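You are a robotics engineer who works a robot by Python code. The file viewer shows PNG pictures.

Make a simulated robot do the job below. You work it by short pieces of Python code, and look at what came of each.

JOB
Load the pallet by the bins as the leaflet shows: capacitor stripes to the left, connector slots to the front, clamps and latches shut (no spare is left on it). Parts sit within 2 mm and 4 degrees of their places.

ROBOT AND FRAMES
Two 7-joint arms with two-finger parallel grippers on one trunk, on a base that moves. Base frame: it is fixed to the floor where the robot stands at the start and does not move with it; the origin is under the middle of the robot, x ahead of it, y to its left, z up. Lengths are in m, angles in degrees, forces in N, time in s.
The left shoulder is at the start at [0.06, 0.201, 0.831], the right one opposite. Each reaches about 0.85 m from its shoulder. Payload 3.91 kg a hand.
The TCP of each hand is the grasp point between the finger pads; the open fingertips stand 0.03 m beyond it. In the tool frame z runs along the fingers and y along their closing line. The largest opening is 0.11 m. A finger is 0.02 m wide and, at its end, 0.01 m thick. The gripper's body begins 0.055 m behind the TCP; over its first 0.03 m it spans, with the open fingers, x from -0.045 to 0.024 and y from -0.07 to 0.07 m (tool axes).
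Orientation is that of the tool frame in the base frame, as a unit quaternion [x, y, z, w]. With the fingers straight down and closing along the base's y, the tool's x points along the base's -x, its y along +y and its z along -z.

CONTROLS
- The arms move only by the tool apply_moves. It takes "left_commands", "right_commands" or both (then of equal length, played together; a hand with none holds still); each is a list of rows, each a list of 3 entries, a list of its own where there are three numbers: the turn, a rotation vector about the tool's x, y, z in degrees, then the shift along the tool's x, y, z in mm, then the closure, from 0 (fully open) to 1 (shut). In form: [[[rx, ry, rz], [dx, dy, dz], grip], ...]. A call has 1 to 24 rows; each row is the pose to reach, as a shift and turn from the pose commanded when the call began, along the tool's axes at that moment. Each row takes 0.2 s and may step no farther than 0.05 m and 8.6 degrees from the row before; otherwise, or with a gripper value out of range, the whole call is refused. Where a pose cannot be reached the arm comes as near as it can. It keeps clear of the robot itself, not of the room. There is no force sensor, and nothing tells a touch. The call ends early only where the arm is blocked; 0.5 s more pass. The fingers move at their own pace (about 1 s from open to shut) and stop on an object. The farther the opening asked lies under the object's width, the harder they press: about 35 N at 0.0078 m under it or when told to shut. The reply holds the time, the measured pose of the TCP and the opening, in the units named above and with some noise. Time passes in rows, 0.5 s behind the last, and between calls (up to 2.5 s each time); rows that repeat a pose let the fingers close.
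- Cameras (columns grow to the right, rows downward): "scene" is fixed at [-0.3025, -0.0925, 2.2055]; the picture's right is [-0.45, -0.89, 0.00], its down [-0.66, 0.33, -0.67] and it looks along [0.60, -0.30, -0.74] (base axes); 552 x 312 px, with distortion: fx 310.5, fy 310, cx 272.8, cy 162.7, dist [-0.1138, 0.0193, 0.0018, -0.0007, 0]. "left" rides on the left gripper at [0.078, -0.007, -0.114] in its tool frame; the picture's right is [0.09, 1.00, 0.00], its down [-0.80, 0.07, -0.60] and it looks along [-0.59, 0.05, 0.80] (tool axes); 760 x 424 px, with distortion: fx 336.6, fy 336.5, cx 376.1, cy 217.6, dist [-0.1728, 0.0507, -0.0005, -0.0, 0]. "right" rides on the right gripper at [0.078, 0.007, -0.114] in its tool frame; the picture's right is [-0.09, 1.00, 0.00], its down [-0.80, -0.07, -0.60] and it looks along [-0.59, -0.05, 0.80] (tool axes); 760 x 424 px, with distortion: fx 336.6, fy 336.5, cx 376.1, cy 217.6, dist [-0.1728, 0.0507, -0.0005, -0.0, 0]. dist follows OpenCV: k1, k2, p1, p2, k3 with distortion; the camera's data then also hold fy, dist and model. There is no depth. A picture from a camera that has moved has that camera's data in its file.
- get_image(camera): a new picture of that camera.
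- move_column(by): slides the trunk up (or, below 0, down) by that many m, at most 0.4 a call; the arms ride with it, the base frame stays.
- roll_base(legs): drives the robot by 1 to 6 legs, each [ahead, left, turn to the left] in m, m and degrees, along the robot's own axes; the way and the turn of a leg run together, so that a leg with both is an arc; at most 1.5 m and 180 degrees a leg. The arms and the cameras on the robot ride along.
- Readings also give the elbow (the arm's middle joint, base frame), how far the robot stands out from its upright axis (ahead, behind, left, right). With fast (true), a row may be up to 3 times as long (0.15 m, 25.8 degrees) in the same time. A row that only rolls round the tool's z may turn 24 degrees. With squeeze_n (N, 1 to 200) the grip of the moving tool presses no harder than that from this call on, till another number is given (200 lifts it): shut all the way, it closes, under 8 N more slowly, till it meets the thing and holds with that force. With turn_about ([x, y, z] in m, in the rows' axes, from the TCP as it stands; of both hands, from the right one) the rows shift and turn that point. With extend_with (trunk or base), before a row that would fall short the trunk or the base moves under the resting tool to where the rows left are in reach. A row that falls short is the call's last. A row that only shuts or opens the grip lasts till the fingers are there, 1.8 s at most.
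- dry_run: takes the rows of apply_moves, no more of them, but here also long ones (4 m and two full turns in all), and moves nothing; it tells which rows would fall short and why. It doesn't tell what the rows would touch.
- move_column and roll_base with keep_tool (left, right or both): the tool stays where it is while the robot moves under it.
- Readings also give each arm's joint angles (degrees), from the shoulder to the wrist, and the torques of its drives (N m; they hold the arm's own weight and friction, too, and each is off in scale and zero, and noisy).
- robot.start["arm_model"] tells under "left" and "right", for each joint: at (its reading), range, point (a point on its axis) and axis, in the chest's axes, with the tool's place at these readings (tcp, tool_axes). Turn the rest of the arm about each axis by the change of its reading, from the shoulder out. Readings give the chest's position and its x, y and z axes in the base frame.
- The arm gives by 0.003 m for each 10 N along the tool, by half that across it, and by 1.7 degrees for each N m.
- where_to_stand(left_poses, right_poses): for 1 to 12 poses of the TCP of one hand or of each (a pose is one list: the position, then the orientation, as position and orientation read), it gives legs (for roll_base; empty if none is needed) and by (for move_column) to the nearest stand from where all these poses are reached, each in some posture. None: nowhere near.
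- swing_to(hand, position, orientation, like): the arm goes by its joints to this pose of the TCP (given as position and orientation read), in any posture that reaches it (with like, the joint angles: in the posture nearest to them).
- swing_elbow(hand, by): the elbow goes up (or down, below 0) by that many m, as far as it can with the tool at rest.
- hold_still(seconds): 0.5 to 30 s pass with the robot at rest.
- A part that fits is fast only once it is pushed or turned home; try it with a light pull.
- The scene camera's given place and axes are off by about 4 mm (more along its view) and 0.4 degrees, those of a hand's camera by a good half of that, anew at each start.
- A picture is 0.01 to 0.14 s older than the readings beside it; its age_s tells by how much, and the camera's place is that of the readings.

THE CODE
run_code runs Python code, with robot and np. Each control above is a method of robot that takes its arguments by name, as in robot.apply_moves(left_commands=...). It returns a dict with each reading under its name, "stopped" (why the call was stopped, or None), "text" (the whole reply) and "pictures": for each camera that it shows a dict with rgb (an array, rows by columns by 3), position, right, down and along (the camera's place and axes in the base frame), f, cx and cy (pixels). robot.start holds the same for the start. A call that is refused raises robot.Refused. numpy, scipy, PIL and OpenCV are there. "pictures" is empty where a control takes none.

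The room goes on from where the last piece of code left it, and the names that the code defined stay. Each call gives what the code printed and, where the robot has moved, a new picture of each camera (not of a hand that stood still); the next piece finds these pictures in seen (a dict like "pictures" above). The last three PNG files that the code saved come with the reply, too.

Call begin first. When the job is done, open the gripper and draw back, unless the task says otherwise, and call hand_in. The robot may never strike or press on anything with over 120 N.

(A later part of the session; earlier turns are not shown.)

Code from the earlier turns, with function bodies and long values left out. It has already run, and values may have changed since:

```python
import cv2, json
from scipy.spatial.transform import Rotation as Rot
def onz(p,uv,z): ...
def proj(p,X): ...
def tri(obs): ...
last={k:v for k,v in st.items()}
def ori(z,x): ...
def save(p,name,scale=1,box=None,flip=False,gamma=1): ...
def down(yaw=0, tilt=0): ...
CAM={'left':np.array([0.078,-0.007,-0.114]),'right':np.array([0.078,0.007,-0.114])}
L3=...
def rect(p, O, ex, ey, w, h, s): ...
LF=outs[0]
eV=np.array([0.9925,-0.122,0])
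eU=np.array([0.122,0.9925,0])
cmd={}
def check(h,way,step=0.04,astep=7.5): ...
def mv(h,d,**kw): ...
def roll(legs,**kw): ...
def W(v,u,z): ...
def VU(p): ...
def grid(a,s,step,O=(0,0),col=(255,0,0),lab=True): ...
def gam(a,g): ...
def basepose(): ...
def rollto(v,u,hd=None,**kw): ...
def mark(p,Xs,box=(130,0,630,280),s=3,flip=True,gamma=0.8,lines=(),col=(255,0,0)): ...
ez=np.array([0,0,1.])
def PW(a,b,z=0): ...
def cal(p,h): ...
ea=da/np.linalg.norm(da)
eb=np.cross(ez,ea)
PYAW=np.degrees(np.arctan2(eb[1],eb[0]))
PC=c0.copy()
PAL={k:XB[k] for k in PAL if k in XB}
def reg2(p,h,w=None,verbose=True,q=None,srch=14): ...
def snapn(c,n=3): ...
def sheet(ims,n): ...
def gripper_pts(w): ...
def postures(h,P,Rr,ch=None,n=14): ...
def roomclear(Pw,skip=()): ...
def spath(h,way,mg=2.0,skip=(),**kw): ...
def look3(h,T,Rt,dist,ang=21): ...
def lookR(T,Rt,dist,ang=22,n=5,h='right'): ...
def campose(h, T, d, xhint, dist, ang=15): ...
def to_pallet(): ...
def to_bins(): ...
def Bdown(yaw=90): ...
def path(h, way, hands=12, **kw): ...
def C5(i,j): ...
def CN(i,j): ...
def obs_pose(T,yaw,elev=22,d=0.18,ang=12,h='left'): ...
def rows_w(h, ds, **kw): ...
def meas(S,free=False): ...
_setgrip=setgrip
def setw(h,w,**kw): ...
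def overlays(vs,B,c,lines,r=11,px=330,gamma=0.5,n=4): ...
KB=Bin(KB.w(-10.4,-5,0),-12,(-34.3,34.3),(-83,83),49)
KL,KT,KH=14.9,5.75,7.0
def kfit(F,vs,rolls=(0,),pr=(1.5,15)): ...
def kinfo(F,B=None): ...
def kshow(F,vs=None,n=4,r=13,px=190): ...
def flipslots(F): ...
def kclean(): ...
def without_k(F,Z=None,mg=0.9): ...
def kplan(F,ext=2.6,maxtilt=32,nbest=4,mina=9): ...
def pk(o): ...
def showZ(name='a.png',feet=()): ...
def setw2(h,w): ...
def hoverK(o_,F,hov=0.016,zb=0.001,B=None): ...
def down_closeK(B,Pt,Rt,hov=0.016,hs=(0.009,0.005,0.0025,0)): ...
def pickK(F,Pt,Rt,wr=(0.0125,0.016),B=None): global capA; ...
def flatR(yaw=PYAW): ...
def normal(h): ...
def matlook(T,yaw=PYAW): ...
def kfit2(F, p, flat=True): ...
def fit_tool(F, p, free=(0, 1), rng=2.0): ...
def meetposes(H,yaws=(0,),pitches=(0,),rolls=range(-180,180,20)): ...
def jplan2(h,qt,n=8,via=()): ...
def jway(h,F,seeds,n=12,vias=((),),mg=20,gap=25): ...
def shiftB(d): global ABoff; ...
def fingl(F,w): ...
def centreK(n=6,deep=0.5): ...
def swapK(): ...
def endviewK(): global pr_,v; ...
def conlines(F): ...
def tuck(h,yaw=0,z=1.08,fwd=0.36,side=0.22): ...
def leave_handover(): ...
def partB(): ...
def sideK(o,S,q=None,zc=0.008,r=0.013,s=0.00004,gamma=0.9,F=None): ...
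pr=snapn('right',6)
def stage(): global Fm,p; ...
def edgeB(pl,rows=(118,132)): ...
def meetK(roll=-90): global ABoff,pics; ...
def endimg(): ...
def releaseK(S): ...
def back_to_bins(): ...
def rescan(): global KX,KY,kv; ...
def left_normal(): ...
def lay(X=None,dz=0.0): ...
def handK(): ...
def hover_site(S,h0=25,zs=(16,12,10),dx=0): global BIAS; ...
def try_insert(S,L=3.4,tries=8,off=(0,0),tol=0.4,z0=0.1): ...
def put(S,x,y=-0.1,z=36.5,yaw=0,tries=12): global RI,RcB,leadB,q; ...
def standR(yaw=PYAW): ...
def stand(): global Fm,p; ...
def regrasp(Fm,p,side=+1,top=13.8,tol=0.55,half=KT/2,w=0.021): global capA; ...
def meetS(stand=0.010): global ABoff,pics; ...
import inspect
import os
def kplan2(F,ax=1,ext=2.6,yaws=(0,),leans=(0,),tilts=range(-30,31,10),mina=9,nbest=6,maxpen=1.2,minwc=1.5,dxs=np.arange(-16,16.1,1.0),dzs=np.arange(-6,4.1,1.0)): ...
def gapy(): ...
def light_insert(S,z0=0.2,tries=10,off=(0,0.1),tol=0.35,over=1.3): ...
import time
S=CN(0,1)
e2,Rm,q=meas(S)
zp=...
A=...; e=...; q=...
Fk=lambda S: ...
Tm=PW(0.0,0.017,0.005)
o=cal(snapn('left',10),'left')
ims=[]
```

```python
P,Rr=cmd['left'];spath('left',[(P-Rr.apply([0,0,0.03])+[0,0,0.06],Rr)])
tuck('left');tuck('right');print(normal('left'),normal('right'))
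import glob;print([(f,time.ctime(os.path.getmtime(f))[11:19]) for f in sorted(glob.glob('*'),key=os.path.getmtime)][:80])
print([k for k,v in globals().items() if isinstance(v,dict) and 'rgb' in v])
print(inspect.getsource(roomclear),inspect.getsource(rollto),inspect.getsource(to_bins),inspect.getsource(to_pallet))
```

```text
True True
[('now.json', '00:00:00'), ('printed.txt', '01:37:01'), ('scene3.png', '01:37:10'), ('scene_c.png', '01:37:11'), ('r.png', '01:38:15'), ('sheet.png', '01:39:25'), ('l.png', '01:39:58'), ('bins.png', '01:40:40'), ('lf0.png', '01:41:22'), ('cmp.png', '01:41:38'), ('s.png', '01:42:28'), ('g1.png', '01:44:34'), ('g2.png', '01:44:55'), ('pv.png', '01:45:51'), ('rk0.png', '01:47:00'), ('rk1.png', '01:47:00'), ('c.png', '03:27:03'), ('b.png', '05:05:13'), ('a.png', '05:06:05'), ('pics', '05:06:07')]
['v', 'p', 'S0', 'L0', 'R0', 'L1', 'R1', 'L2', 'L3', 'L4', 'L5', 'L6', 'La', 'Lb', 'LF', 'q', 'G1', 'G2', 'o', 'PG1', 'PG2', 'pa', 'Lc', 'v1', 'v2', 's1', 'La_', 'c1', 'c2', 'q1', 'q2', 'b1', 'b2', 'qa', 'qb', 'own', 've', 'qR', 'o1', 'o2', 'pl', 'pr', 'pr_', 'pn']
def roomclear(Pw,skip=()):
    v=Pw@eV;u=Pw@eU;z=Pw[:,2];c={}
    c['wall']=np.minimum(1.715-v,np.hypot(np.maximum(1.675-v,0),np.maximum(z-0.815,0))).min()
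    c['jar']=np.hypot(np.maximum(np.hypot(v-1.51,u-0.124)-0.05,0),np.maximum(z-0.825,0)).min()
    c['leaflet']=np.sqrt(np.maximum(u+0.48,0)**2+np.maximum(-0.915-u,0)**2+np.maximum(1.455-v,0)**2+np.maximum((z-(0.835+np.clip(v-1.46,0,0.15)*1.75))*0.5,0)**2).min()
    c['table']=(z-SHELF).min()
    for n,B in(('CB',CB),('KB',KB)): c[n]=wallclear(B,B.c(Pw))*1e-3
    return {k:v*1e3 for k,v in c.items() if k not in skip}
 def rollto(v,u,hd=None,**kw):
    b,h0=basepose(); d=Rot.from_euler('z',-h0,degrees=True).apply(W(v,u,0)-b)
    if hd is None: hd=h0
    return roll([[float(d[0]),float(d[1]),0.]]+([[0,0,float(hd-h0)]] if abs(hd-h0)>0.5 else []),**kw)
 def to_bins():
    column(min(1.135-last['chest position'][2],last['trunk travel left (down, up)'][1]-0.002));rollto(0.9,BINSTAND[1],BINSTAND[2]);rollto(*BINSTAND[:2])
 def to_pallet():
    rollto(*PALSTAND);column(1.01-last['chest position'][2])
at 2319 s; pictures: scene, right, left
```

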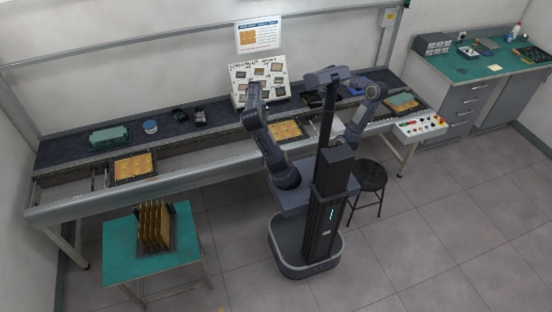

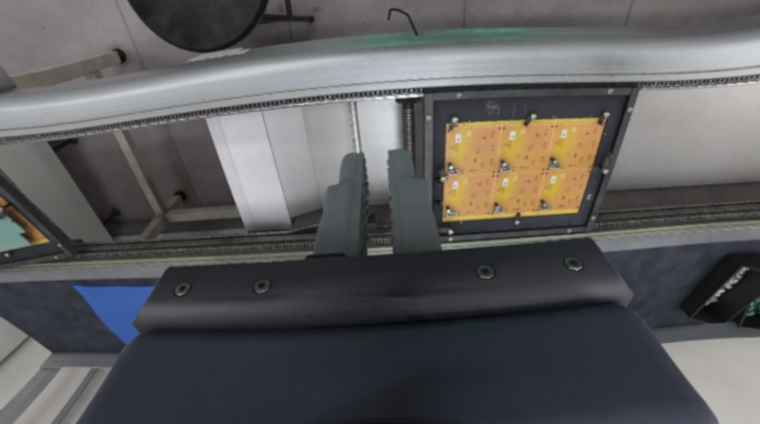

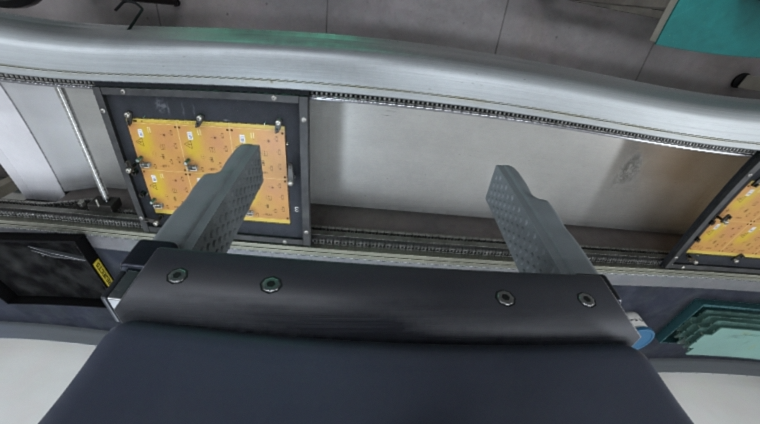

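View /workdir/runs/start0/lf0.png

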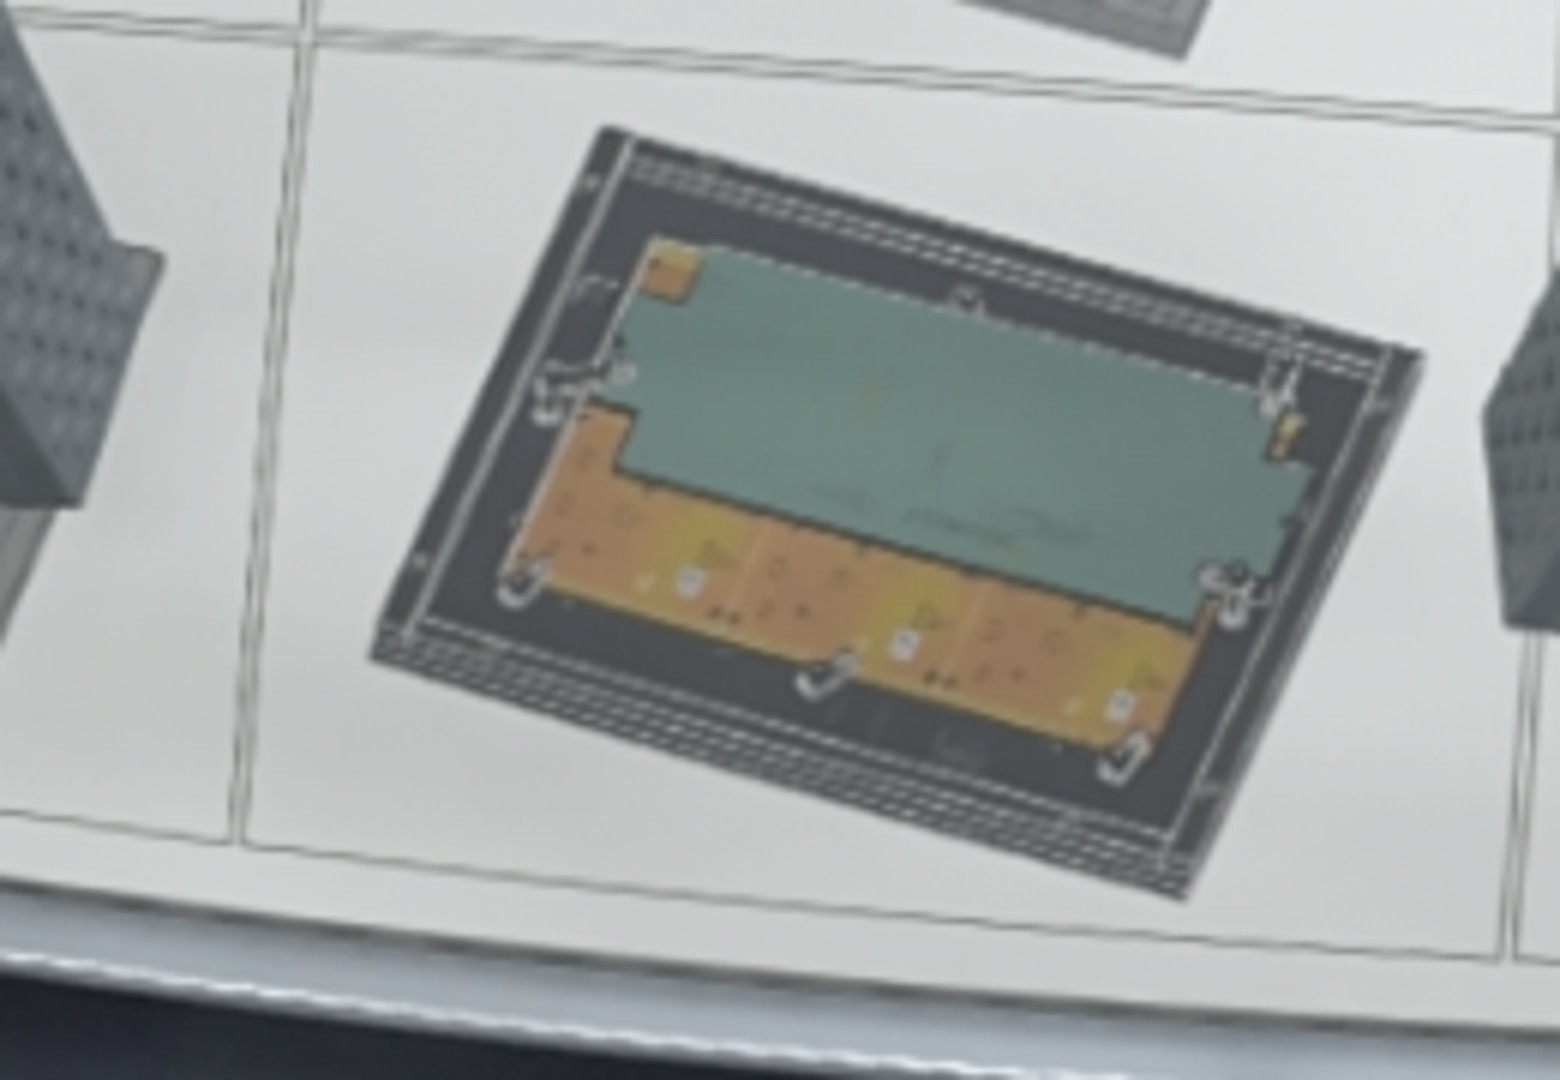

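View /workdir/runs/start0/cmp.png

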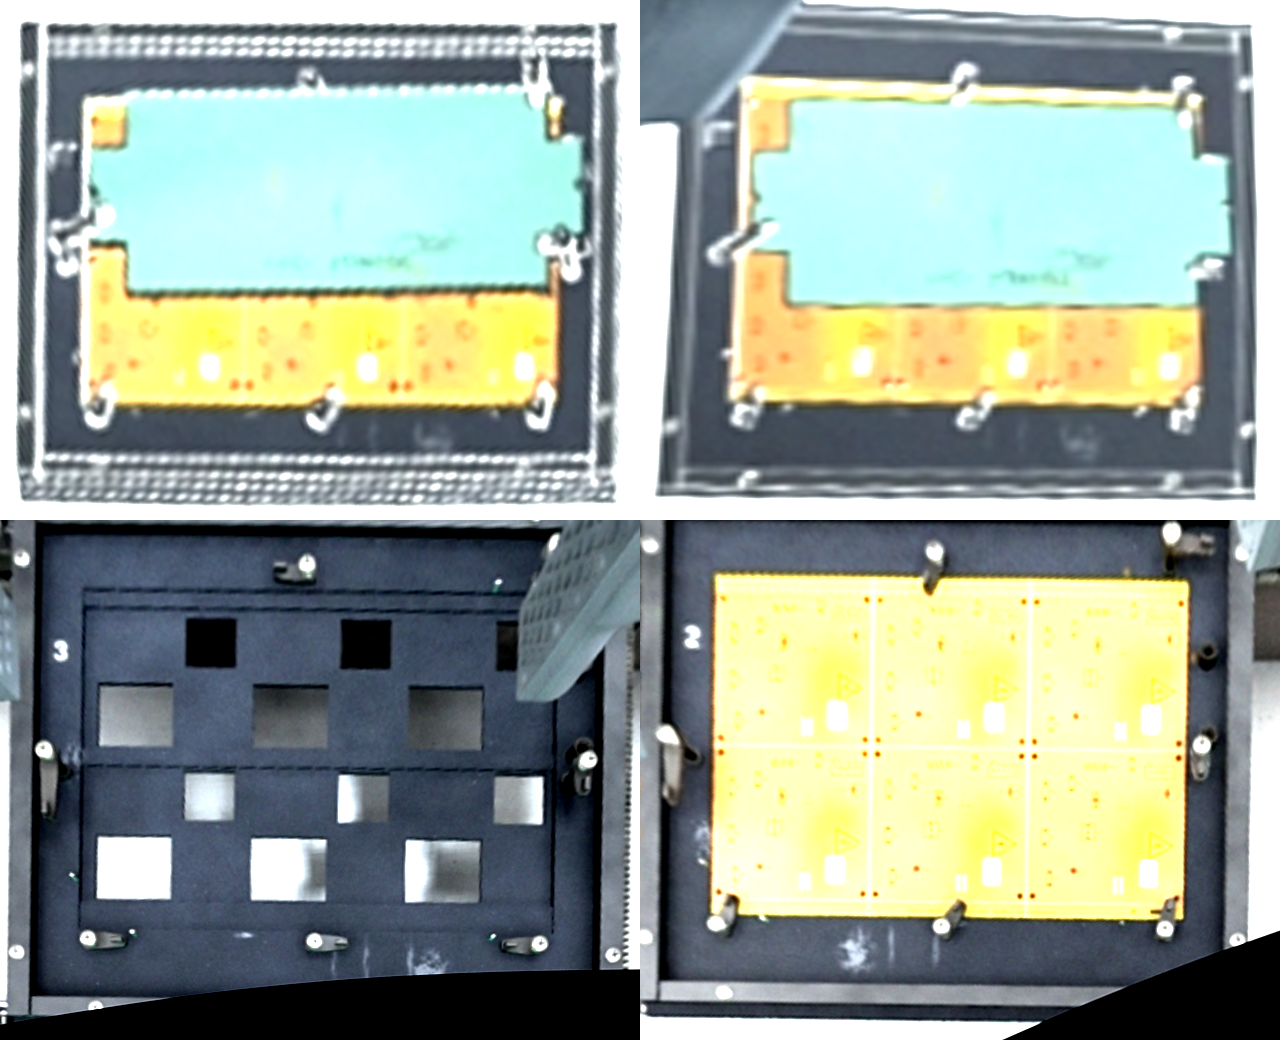

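View /workdir/runs/start0/sheet.png

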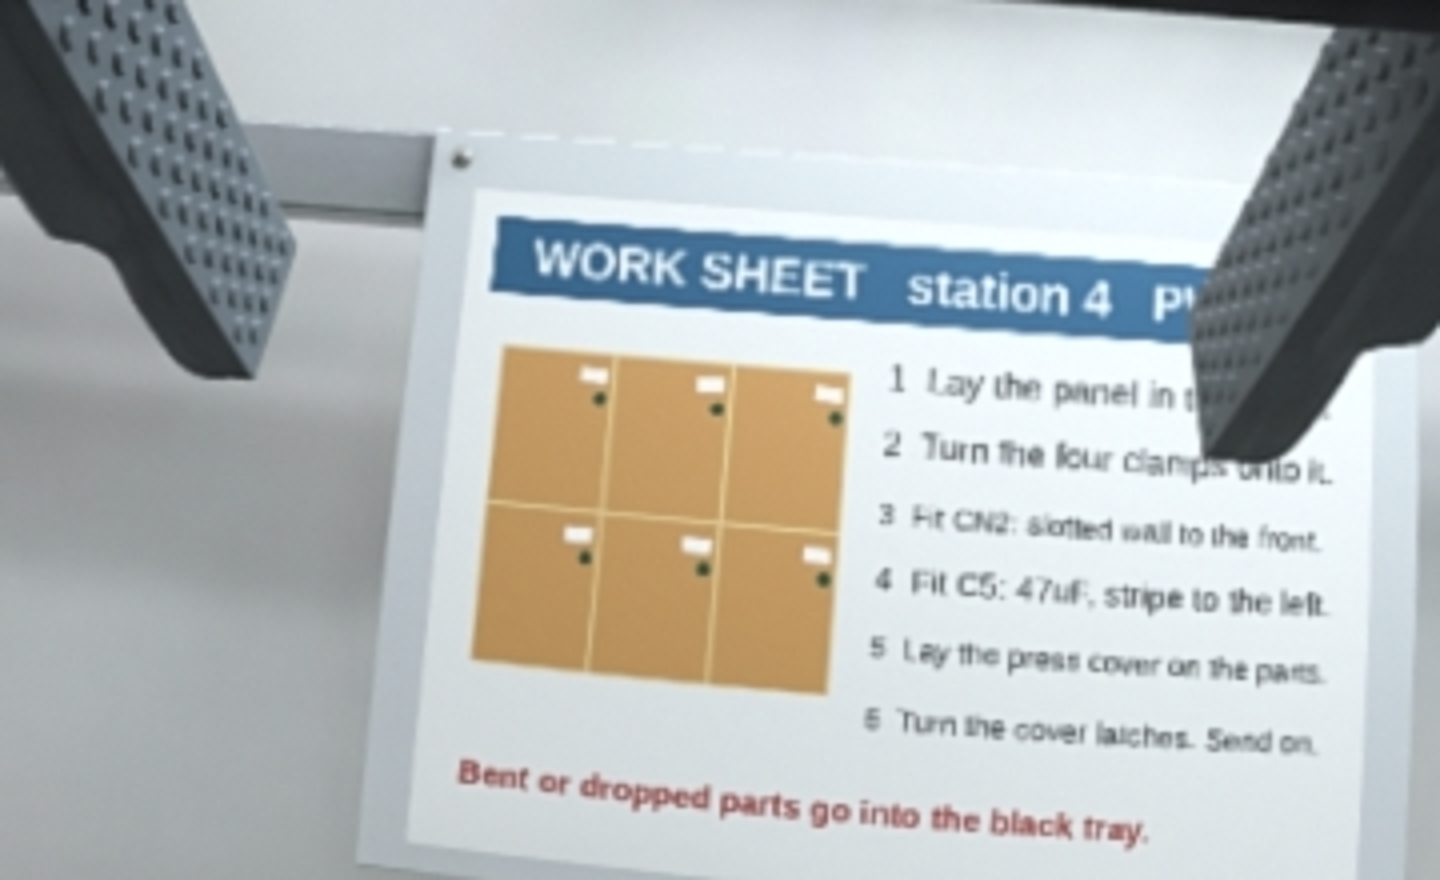

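```python
ims=[]
for k in ['L1','L2','L3','L4','L5','L6','La','Lb','LF','Lc','La_','R1']:
    a=cv2.resize(globals()[k]['rgb'],None,fx=0.62,fy=0.62,interpolation=cv2.INTER_AREA).copy();cv2.putText(a,k,(5,20),0,0.7,(255,0,0),2);ims.append(a)
save(sheet(ims,3),'a.png')
```

```text
at 2319 s; pictures: a.png
```

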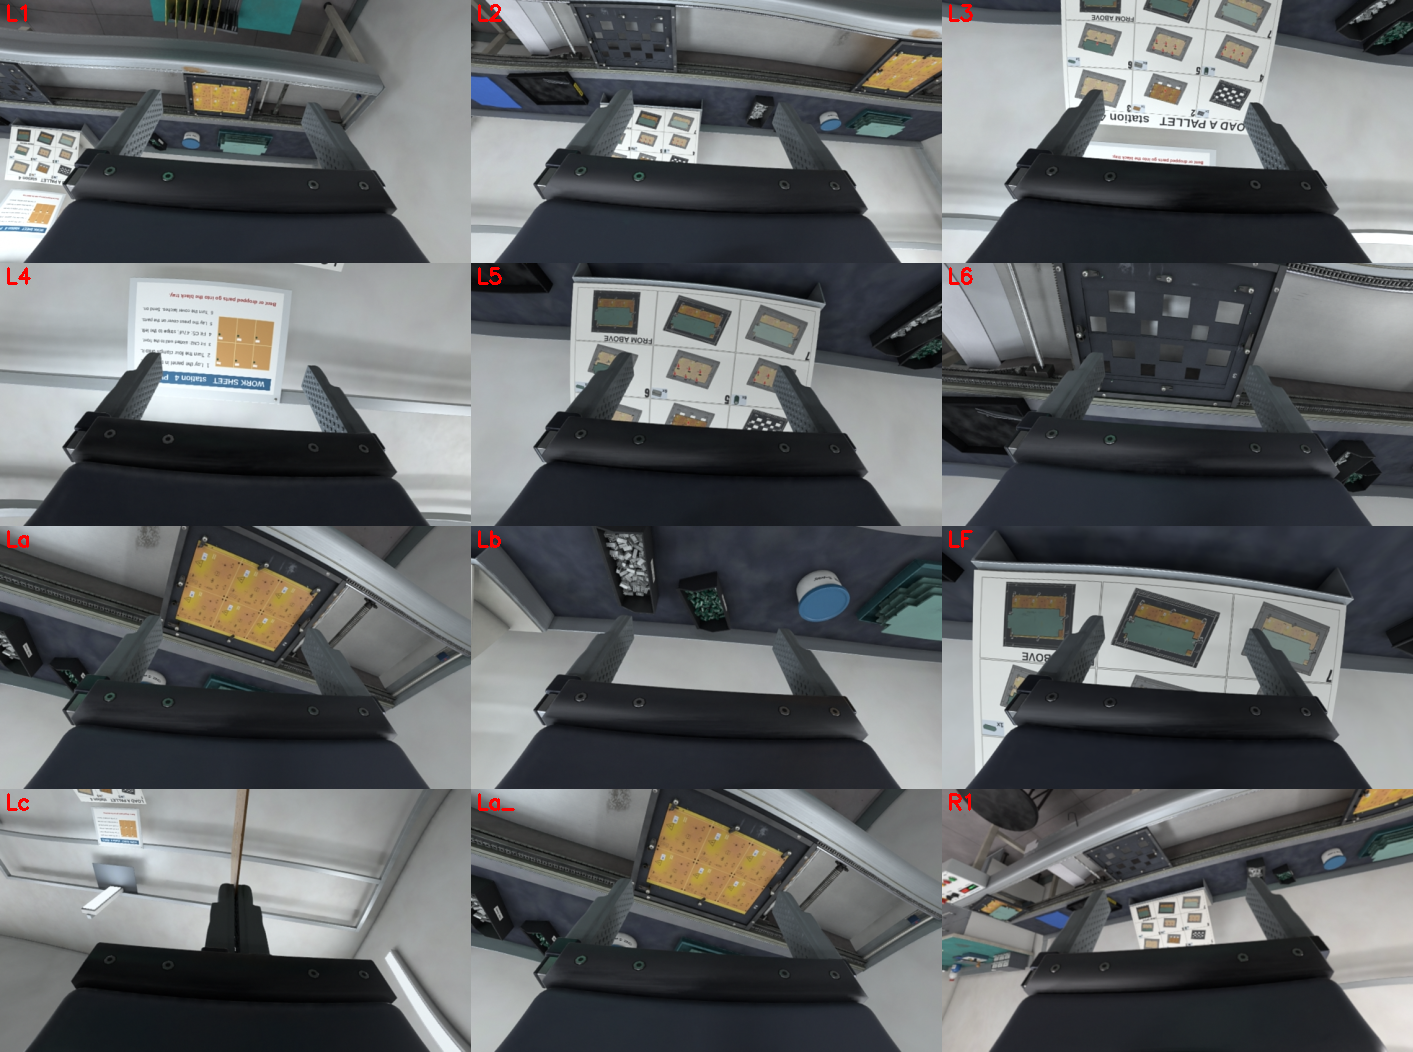

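```python
a=mark(L3,[],box=(205,35,305,110),s=7,gamma=1.0);b=mark(LF,[],box=(75,80,225,192),s=4.69,gamma=1.0)
print(a.shape,b.shape);h_=min(a.shape[0],b.shape[0]);save(np.hstack([a[:h_],b[:h_]]),'a.png')
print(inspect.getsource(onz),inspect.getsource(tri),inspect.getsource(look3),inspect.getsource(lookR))
pr=cal(snapn('right',2),'right');print(VU(onz(pr,[[20,240]],0.77)[0]) , VU(PC),basepose())
```

```text
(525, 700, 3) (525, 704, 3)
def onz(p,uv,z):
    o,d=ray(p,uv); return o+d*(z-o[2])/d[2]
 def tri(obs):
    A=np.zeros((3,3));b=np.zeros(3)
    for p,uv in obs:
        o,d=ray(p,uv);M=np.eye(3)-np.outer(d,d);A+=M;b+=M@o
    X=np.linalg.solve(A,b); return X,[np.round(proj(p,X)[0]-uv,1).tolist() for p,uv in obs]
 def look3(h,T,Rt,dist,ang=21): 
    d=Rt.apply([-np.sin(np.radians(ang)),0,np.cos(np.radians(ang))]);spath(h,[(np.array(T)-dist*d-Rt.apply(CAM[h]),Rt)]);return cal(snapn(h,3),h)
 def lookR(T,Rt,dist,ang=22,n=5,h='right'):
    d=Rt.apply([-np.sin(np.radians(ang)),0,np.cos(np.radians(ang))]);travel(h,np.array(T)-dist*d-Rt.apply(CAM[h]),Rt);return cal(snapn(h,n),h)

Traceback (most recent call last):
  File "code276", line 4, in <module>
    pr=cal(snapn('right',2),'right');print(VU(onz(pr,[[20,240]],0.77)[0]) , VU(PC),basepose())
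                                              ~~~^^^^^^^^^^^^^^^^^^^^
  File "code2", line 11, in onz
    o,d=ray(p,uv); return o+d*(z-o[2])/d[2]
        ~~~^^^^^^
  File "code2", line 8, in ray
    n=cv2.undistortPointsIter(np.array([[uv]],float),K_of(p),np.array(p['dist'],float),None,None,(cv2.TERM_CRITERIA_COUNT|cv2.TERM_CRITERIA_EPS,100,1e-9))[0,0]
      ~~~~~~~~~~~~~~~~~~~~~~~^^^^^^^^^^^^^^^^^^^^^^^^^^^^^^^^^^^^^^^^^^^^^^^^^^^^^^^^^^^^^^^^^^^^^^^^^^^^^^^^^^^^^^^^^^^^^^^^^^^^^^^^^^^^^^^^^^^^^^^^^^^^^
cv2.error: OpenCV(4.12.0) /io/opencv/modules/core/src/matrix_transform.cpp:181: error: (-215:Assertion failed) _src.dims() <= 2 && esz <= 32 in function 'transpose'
at 2319 s; pictures: a.png
```

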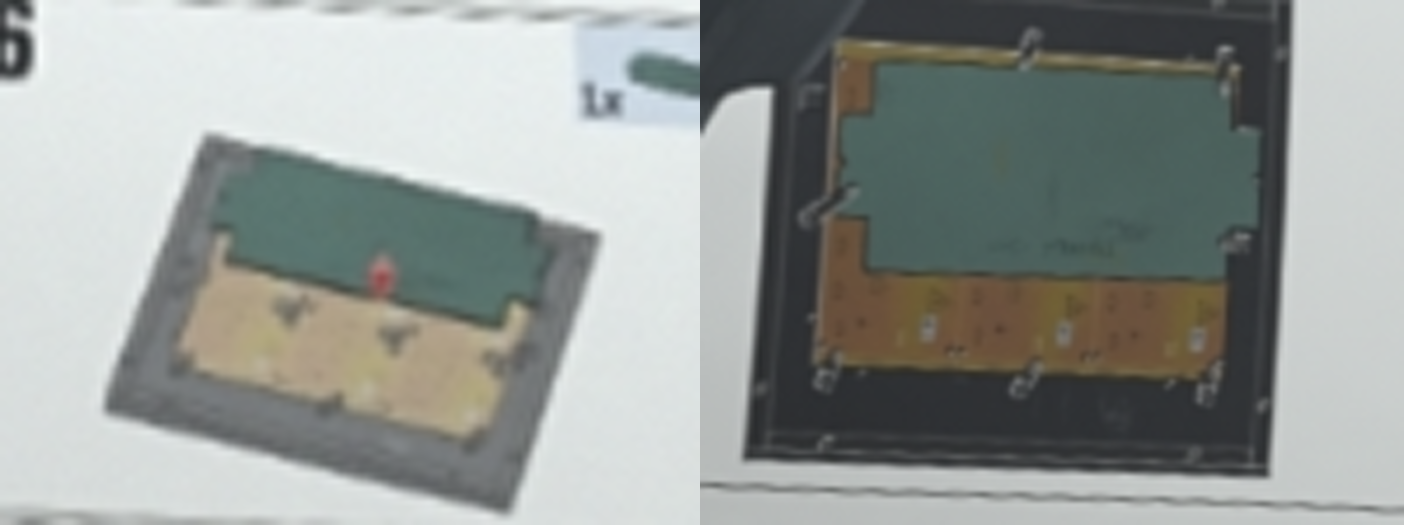

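```python
print(VU(onz(pr,[20,240],0.77)),VU(onz(pr,[75,245],0.77)),VU(PC),basepose(),VU(basepose()[0]))
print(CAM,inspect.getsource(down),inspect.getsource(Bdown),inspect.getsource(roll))
```

```text
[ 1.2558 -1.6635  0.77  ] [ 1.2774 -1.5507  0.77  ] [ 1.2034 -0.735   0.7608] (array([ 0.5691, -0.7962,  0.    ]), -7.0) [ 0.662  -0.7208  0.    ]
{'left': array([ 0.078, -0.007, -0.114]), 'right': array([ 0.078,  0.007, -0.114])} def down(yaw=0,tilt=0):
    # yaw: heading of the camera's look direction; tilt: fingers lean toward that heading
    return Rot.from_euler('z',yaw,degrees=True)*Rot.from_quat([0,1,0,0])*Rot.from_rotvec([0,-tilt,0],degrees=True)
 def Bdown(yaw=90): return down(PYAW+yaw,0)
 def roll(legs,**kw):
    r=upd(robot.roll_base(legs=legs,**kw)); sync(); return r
at 2319 s; pictures: none, as the robot has not moved
```

```python
FPc=W(1.215,-1.715,0.775)
for el,dist in((60,0.33),(55,0.35),(50,0.38),(45,0.42)):
    hd=(-eU*0.95+eV*0.3);hd/=np.linalg.norm(hd);d=hd*np.cos(np.radians(el))-ez*np.sin(np.radians(el))
    E=campose('right',FPc,d,ez,dist,16);ps=postures('right',*E)
    print(el,VU(E[0]).round(3),[(m_,np.round(q_).astype(int).tolist()) for m_,q_ in ps[:2]])
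```

```text
60 [ 1.18  -1.584  0.924] []
55 [ 1.173 -1.561  0.928] [(22, [49, 59, 6, 24, -52, 39, -136]), (22, [35, 72, -97, 24, -112, -42, 14])]
50 [ 1.163 -1.53   0.936] [(45, [42, 49, -10, 47, -61, 27, -113]), (45, [22, 71, -93, 47, -109, -30, 0])]
45 [ 1.15  -1.491  0.947] [(63, [28, 44, -31, 65, -79, 18, -83]), (63, [18, 51, -54, 65, -39, 9, -106])]
at 2319 s; pictures: none, as the robot has not moved
```

```python
el,dist=51,0.36;d=hd*np.cos(np.radians(el))-ez*np.sin(np.radians(el));E=campose('right',FPc,d,ez,dist,16);print(VU(E[0]))
setw('right',0.11)
jway('right',E,[[42,49,-10,47,-61,27,-113],[22,71,-93,47,-109,-30,0]])
f1=cal(snapn('right',10),'right')
save(grid(gam(rect(f1,W(1.215,-1.715,0.777),ea,-eb,1200,900,0.00028),0.8),0.00028,0.02,(0,0)),'a.png')
```

```text
[ 1.1675 -1.5451  0.924 ]
at 2326 s; pictures: scene, right, a.png
```

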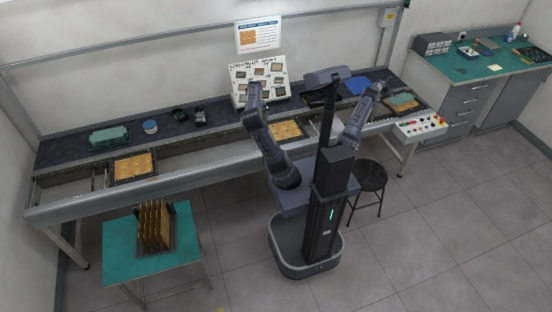

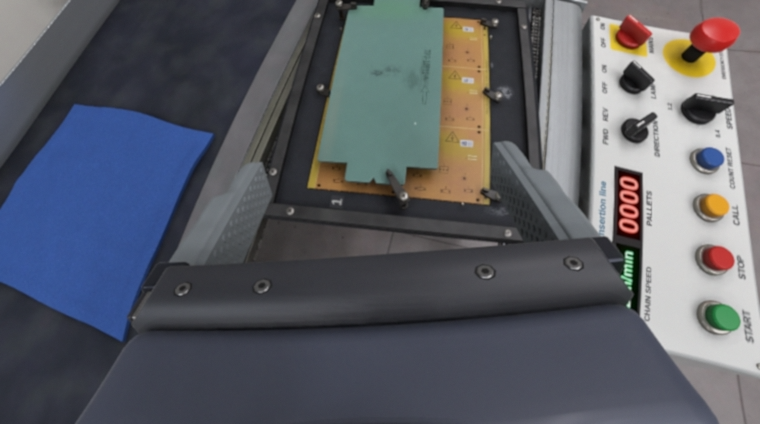

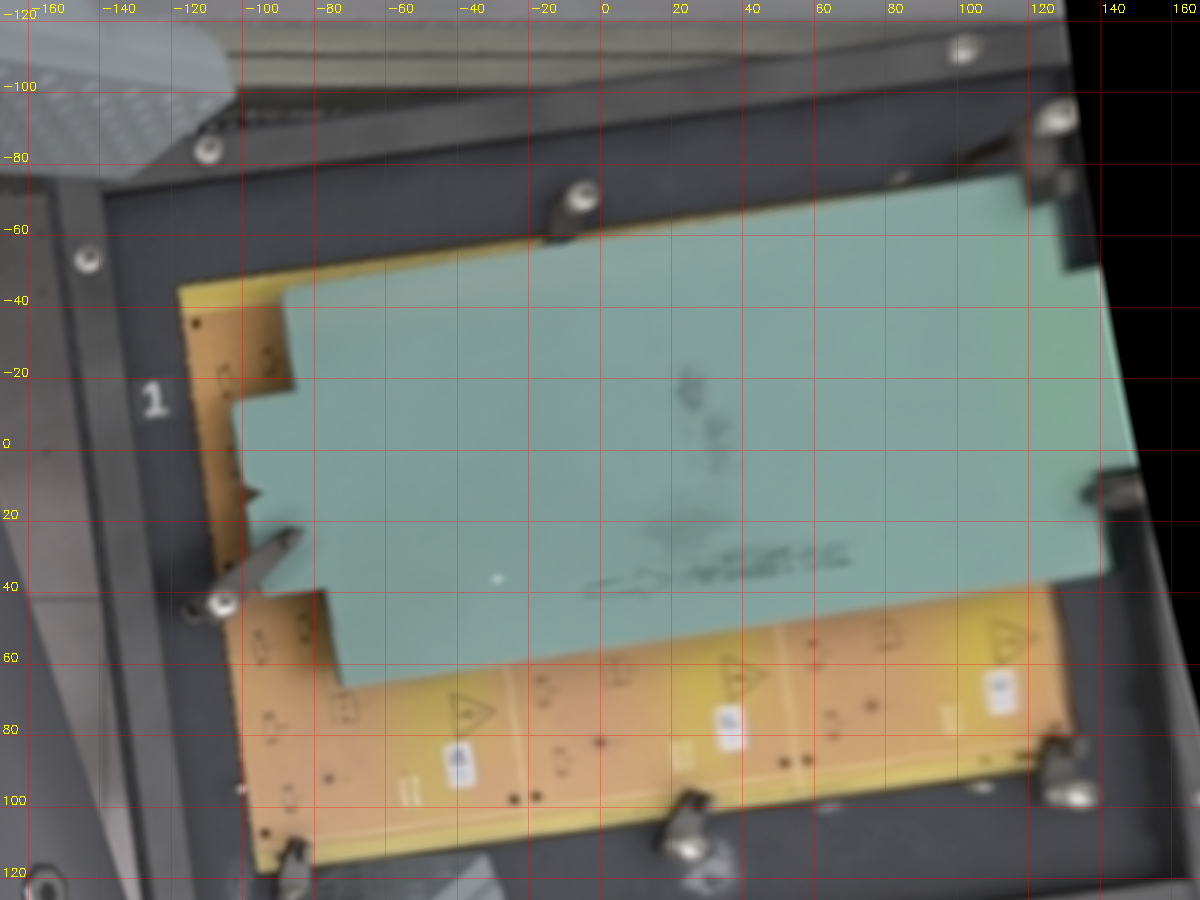

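```python
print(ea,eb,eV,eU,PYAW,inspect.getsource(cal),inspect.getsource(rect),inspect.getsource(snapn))
print({k:np.round(v,3) for k,v in f1.items() if k in('position','right','down','along')})
print(cmd['right'][0],cmd['right'][1].as_quat(),last['right_position'] if 'right_position' in last else [k for k in last])
```

```text
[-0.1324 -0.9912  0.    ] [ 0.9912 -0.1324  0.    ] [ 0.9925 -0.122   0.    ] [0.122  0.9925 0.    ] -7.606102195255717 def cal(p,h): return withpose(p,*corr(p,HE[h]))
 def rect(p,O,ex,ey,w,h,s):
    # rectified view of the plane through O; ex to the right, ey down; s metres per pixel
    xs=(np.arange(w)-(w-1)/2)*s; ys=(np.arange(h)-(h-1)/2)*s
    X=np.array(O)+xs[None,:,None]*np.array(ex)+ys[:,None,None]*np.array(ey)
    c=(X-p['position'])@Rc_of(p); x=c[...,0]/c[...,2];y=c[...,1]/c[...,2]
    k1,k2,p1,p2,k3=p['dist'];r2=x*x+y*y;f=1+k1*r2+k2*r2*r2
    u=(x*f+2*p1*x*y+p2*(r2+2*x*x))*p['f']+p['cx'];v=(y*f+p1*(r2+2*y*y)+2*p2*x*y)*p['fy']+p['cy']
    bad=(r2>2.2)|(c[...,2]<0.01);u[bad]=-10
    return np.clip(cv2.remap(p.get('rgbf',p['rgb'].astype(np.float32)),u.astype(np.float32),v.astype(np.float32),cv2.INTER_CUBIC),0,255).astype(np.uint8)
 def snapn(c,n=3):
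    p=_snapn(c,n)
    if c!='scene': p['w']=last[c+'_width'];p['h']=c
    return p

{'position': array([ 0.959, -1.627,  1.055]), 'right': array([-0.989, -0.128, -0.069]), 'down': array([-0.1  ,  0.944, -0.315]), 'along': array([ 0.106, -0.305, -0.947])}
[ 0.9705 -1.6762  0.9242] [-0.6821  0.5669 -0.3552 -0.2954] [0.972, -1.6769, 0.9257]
at 2326 s; pictures: none, as the robot has not moved
```

```python
O=W(1.2,-1.3,0.77);sc=snapn('scene',3)
A=[grid(rect(p_,O,-eU,-eV,1400,500,0.001),0.001,0.1,(1.3,-1.2)) for p_ in(pr,f1)]
try: A.append(grid(rect(sc,O,-eU,-eV,1400,500,0.001),0.001,0.1,(1.3,-1.2)))
except Exception as e: print(e)
save(np.vstack(A),'a.png')
```

```text
at 2326 s; pictures: a.png
```

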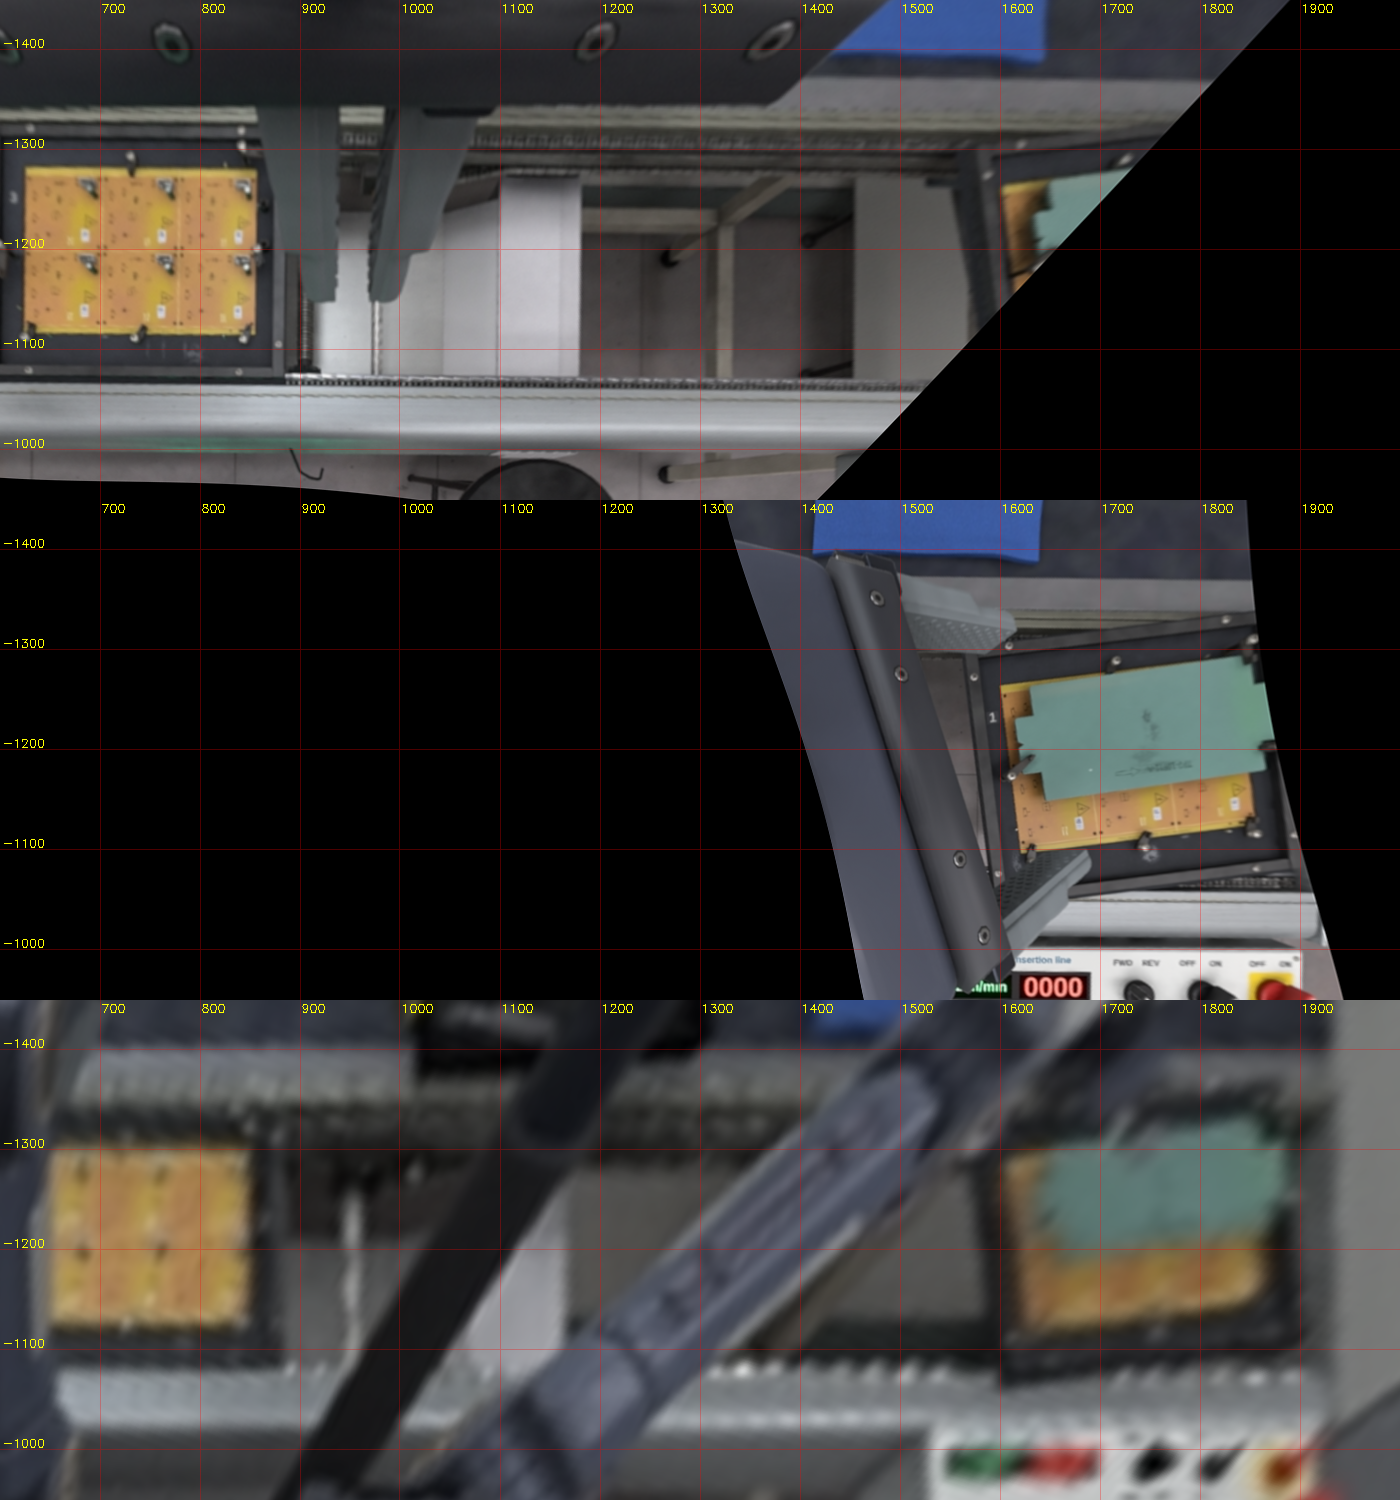

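```python
FPc=W(1.205,-1.735,0.775);fs=[]
for (hu,hv),el,dist,ang in(((0.95,0.3),52,0.36,21),((0.75,0.66),46,0.36,20),((0.99,0.1),47,0.39,20)):
    hd=(-eU*hu+eV*hv);hd/=np.linalg.norm(hd);d=hd*np.cos(np.radians(el))-ez*np.sin(np.radians(el));E=campose('right',FPc,d,ez,dist,ang)
    low=(E[0]+E[1].apply(gripper_pts(110))*1e-3)[:,2].min();t=check('right',[E]);print(VU(E[0]).round(3),round(low,3),t[:80])
    if 'every row' in t and low>0.87: path('right',[E]);fs.append(cal(snapn('right',10),'right'))
save(np.vstack([cv2.resize(p_['rgb'][:260,150:620],None,fx=2,fy=2,interpolation=cv2.INTER_CUBIC) for p_ in fs]),'a.png')
```

```text
[ 1.162 -1.578  0.932] 0.908 every row is in reach
[ 1.091 -1.596  0.913] 0.891 every row is in reach
[ 1.191 -1.537  0.938] 0.915 every row is in reach
at 2330 s; pictures: scene, right, a.png
```

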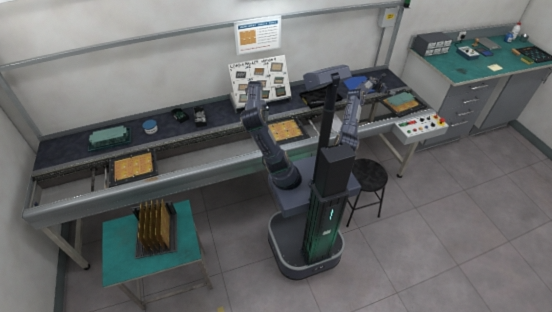

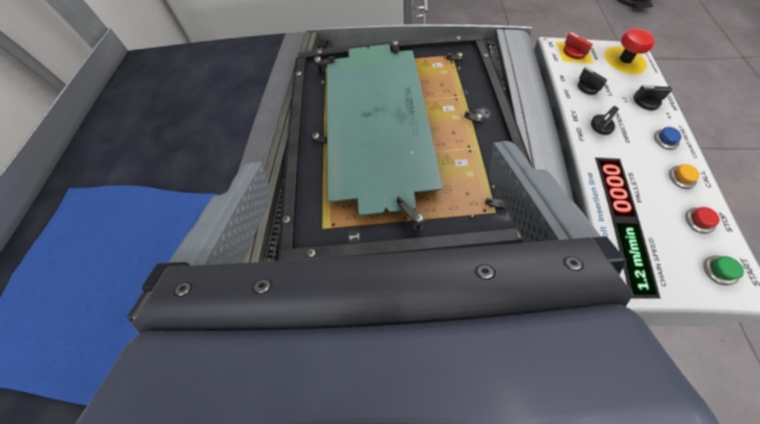

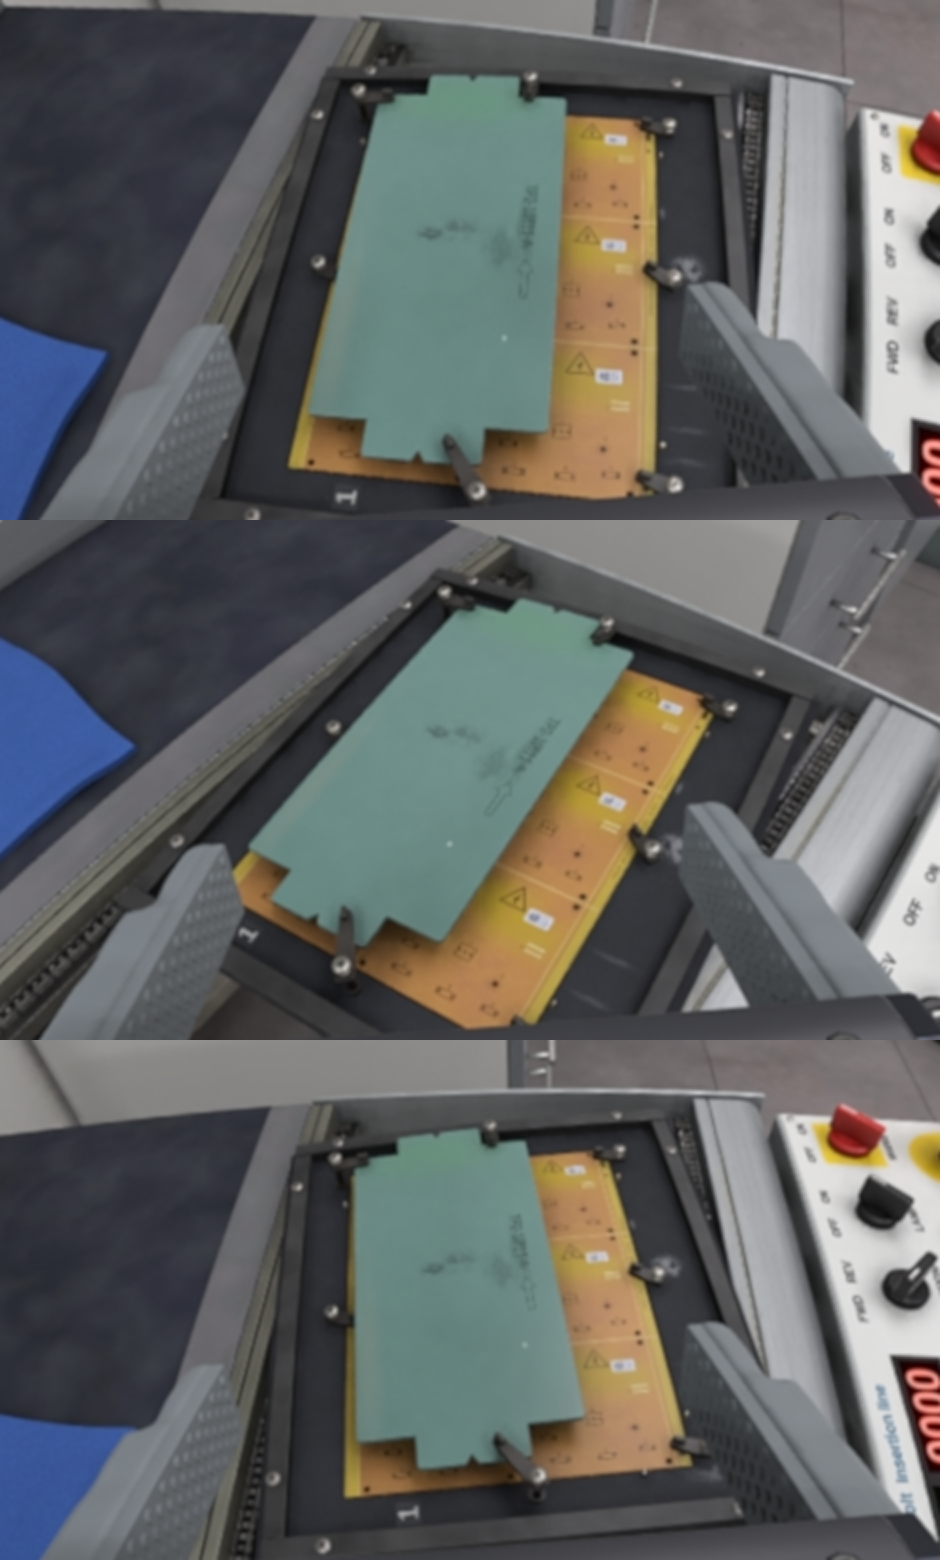

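```python
mv('right',[0,0,0.05]+0.08*eU);tuck('right')
pp=[dict(lL=(478,490),cFM=(674,276),cFR=(669,125),cB=(318,263),lB=(359,91),lR=(531,78)),
    dict(lL=(342,446),cFM=(652,328),cFR=(729,188),cB=(333,206),lB=(445,73),lR=(607,105)),
    dict(lL=(538,435),cFM=(659,233),cFR=(620,110),cB=(331,271),lB=(336,119),lR=(490,87))]
raw=lambda uv:((uv[0]+0.5)/2-0.5+150,(uv[1]+0.5)/2-0.5)
print(PAL)
A_=np.array([tri([(fs[i],raw(pp[i][k])) for i in range(3)])[0] for k in pp[0]]);B_=np.array([np.array(PAL[k]) for k in pp[0]]);print(A_.round(4),B_)
```

```text
{'sLF': array([ 1.0269, -0.7186,  0.7693]), 'sLB': array([ 1.216 , -0.7442,  0.7698]), 'sRF': array([ 0.9907, -1.0051,  0.7695]), 'sRB': array([ 1.1775, -1.0299,  0.7701]), 'sBL': array([ 1.2369, -0.7846,  0.7683]), 'sBR': array([ 1.2084, -0.9947,  0.7685]), 'cFL': array([ 1.0296, -0.7538,  0.7692]), 'cFM': array([ 1.015 , -0.8629,  0.7693]), 'cFR': array([ 1.0006, -0.971 ,  0.7692]), 'cB': array([ 1.1969, -0.8813,  0.7692]), 'lL': array([ 1.1148, -0.7491,  0.784 ]), 'lR': array([ 1.0796, -0.9969,  0.7839]), 'lB': array([ 1.1801, -0.995 ,  0.7839])}
[[ 0.9671 -1.7331  0.7922]
 [ 0.8826 -1.8596  0.7772]
 [ 0.8827 -1.9685  0.7772]
 [ 1.0669 -1.8532  0.778 ]
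 [ 1.0651 -1.9693  0.7913]
 [ 0.9652 -1.9858  0.7901]] [[ 1.1148 -0.7491  0.784 ]
 [ 1.015  -0.8629  0.7693]
 [ 1.0006 -0.971   0.7692]
 [ 1.1969 -0.8813  0.7692]
 [ 1.1801 -0.995   0.7839]
 [ 1.0796 -0.9969  0.7839]]
at 2338 s; pictures: scene, right
```

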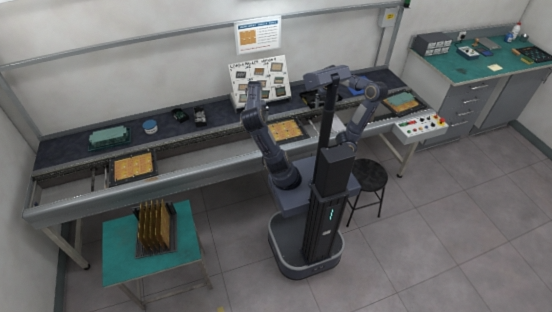

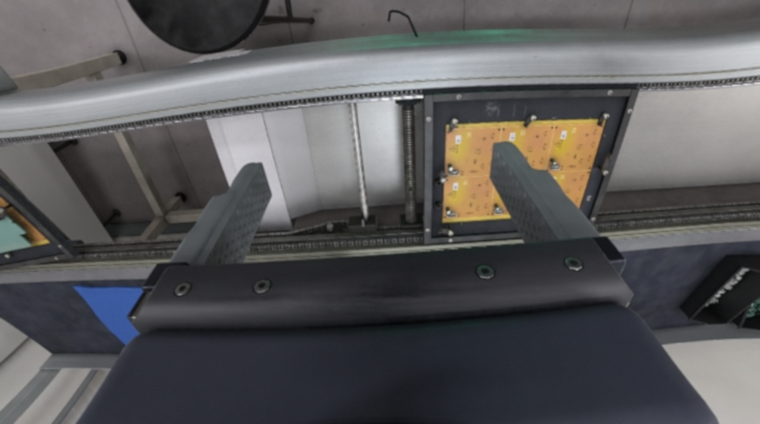

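```python
Rr_,rs=Rot.align_vectors(B_-B_.mean(0),A_-A_.mean(0));t_=B_.mean(0)-Rr_.apply(A_.mean(0));print(((Rr_.apply(A_)+t_-B_)*1e3).round(1),Rr_.as_rotvec(degrees=True))
def moved(p):
    q=dict(p);q['position']=Rr_.apply(np.array(p['position']))+t_
    for k in('right','down','along'): q[k]=Rr_.apply(np.array(p[k]))
    return q
gs=[moved(p_) for p_ in fs+[f1]]
from scipy.optimize import least_squares
def repose(p,Xs,uvs):
    def mk(x):
        q=dict(p);R=Rot.from_rotvec(x[3:]*1e-3);q['position']=PC+R.apply(p['position']-PC)+x[:3]*1e-3
        for k in('right','down','along'): q[k]=R.apply(p[k])
        return q
    r=least_squares(lambda x:np.r_[(proj(mk(x),Xs)-uvs).ravel()/0.3,x[:3]/1.0,x[3:]/3],np.zeros(6));return mk(r.x)
for i in range(3): gs[i]=repose(gs[i],B_,np.array([raw(pp[i][k]) for k in pp[0]]))
for z in(12,13,14,15,16,17,18,19):
    R_=[rect(g_,PW(0.012,0.02,z*1e-3),ea,-eb,600,300,0.0005).astype(float) for g_ in gs[:3]]
    M_=[((r[...,1]-r[...,0])>12)&(r[...,1]>90) for r in R_];print(z,(M_[0]^M_[1]).sum()+(M_[1]^M_[2]).sum(),end='; ')
R_=[rect(g_,PW(0.01,0.02,0.015),ea,-eb,1400,800,0.00022).astype(float) for g_ in gs[:3]]
save(grid(gam(np.mean(R_,0).astype(np.uint8),0.8),0.00022,0.01,(0.01,-0.02)),'a.png')
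```

```text
[[ 0.1  0.8 -0.5]
 [-0.7  0.3 -0. ]
 [-0.6  0.4  0.8]
 [ 0.9  0.6  0.7]
 [ 0.5 -0.5 -0. ]
 [-0.2 -1.7 -1. ]] [-0.3367  0.0863 -7.5976]
12 8271; 13 5986; 14 4034; 15 3251; 16 3107; 17 3662; 18 5546; 19 7663;
at 2338 s; pictures: a.png
```

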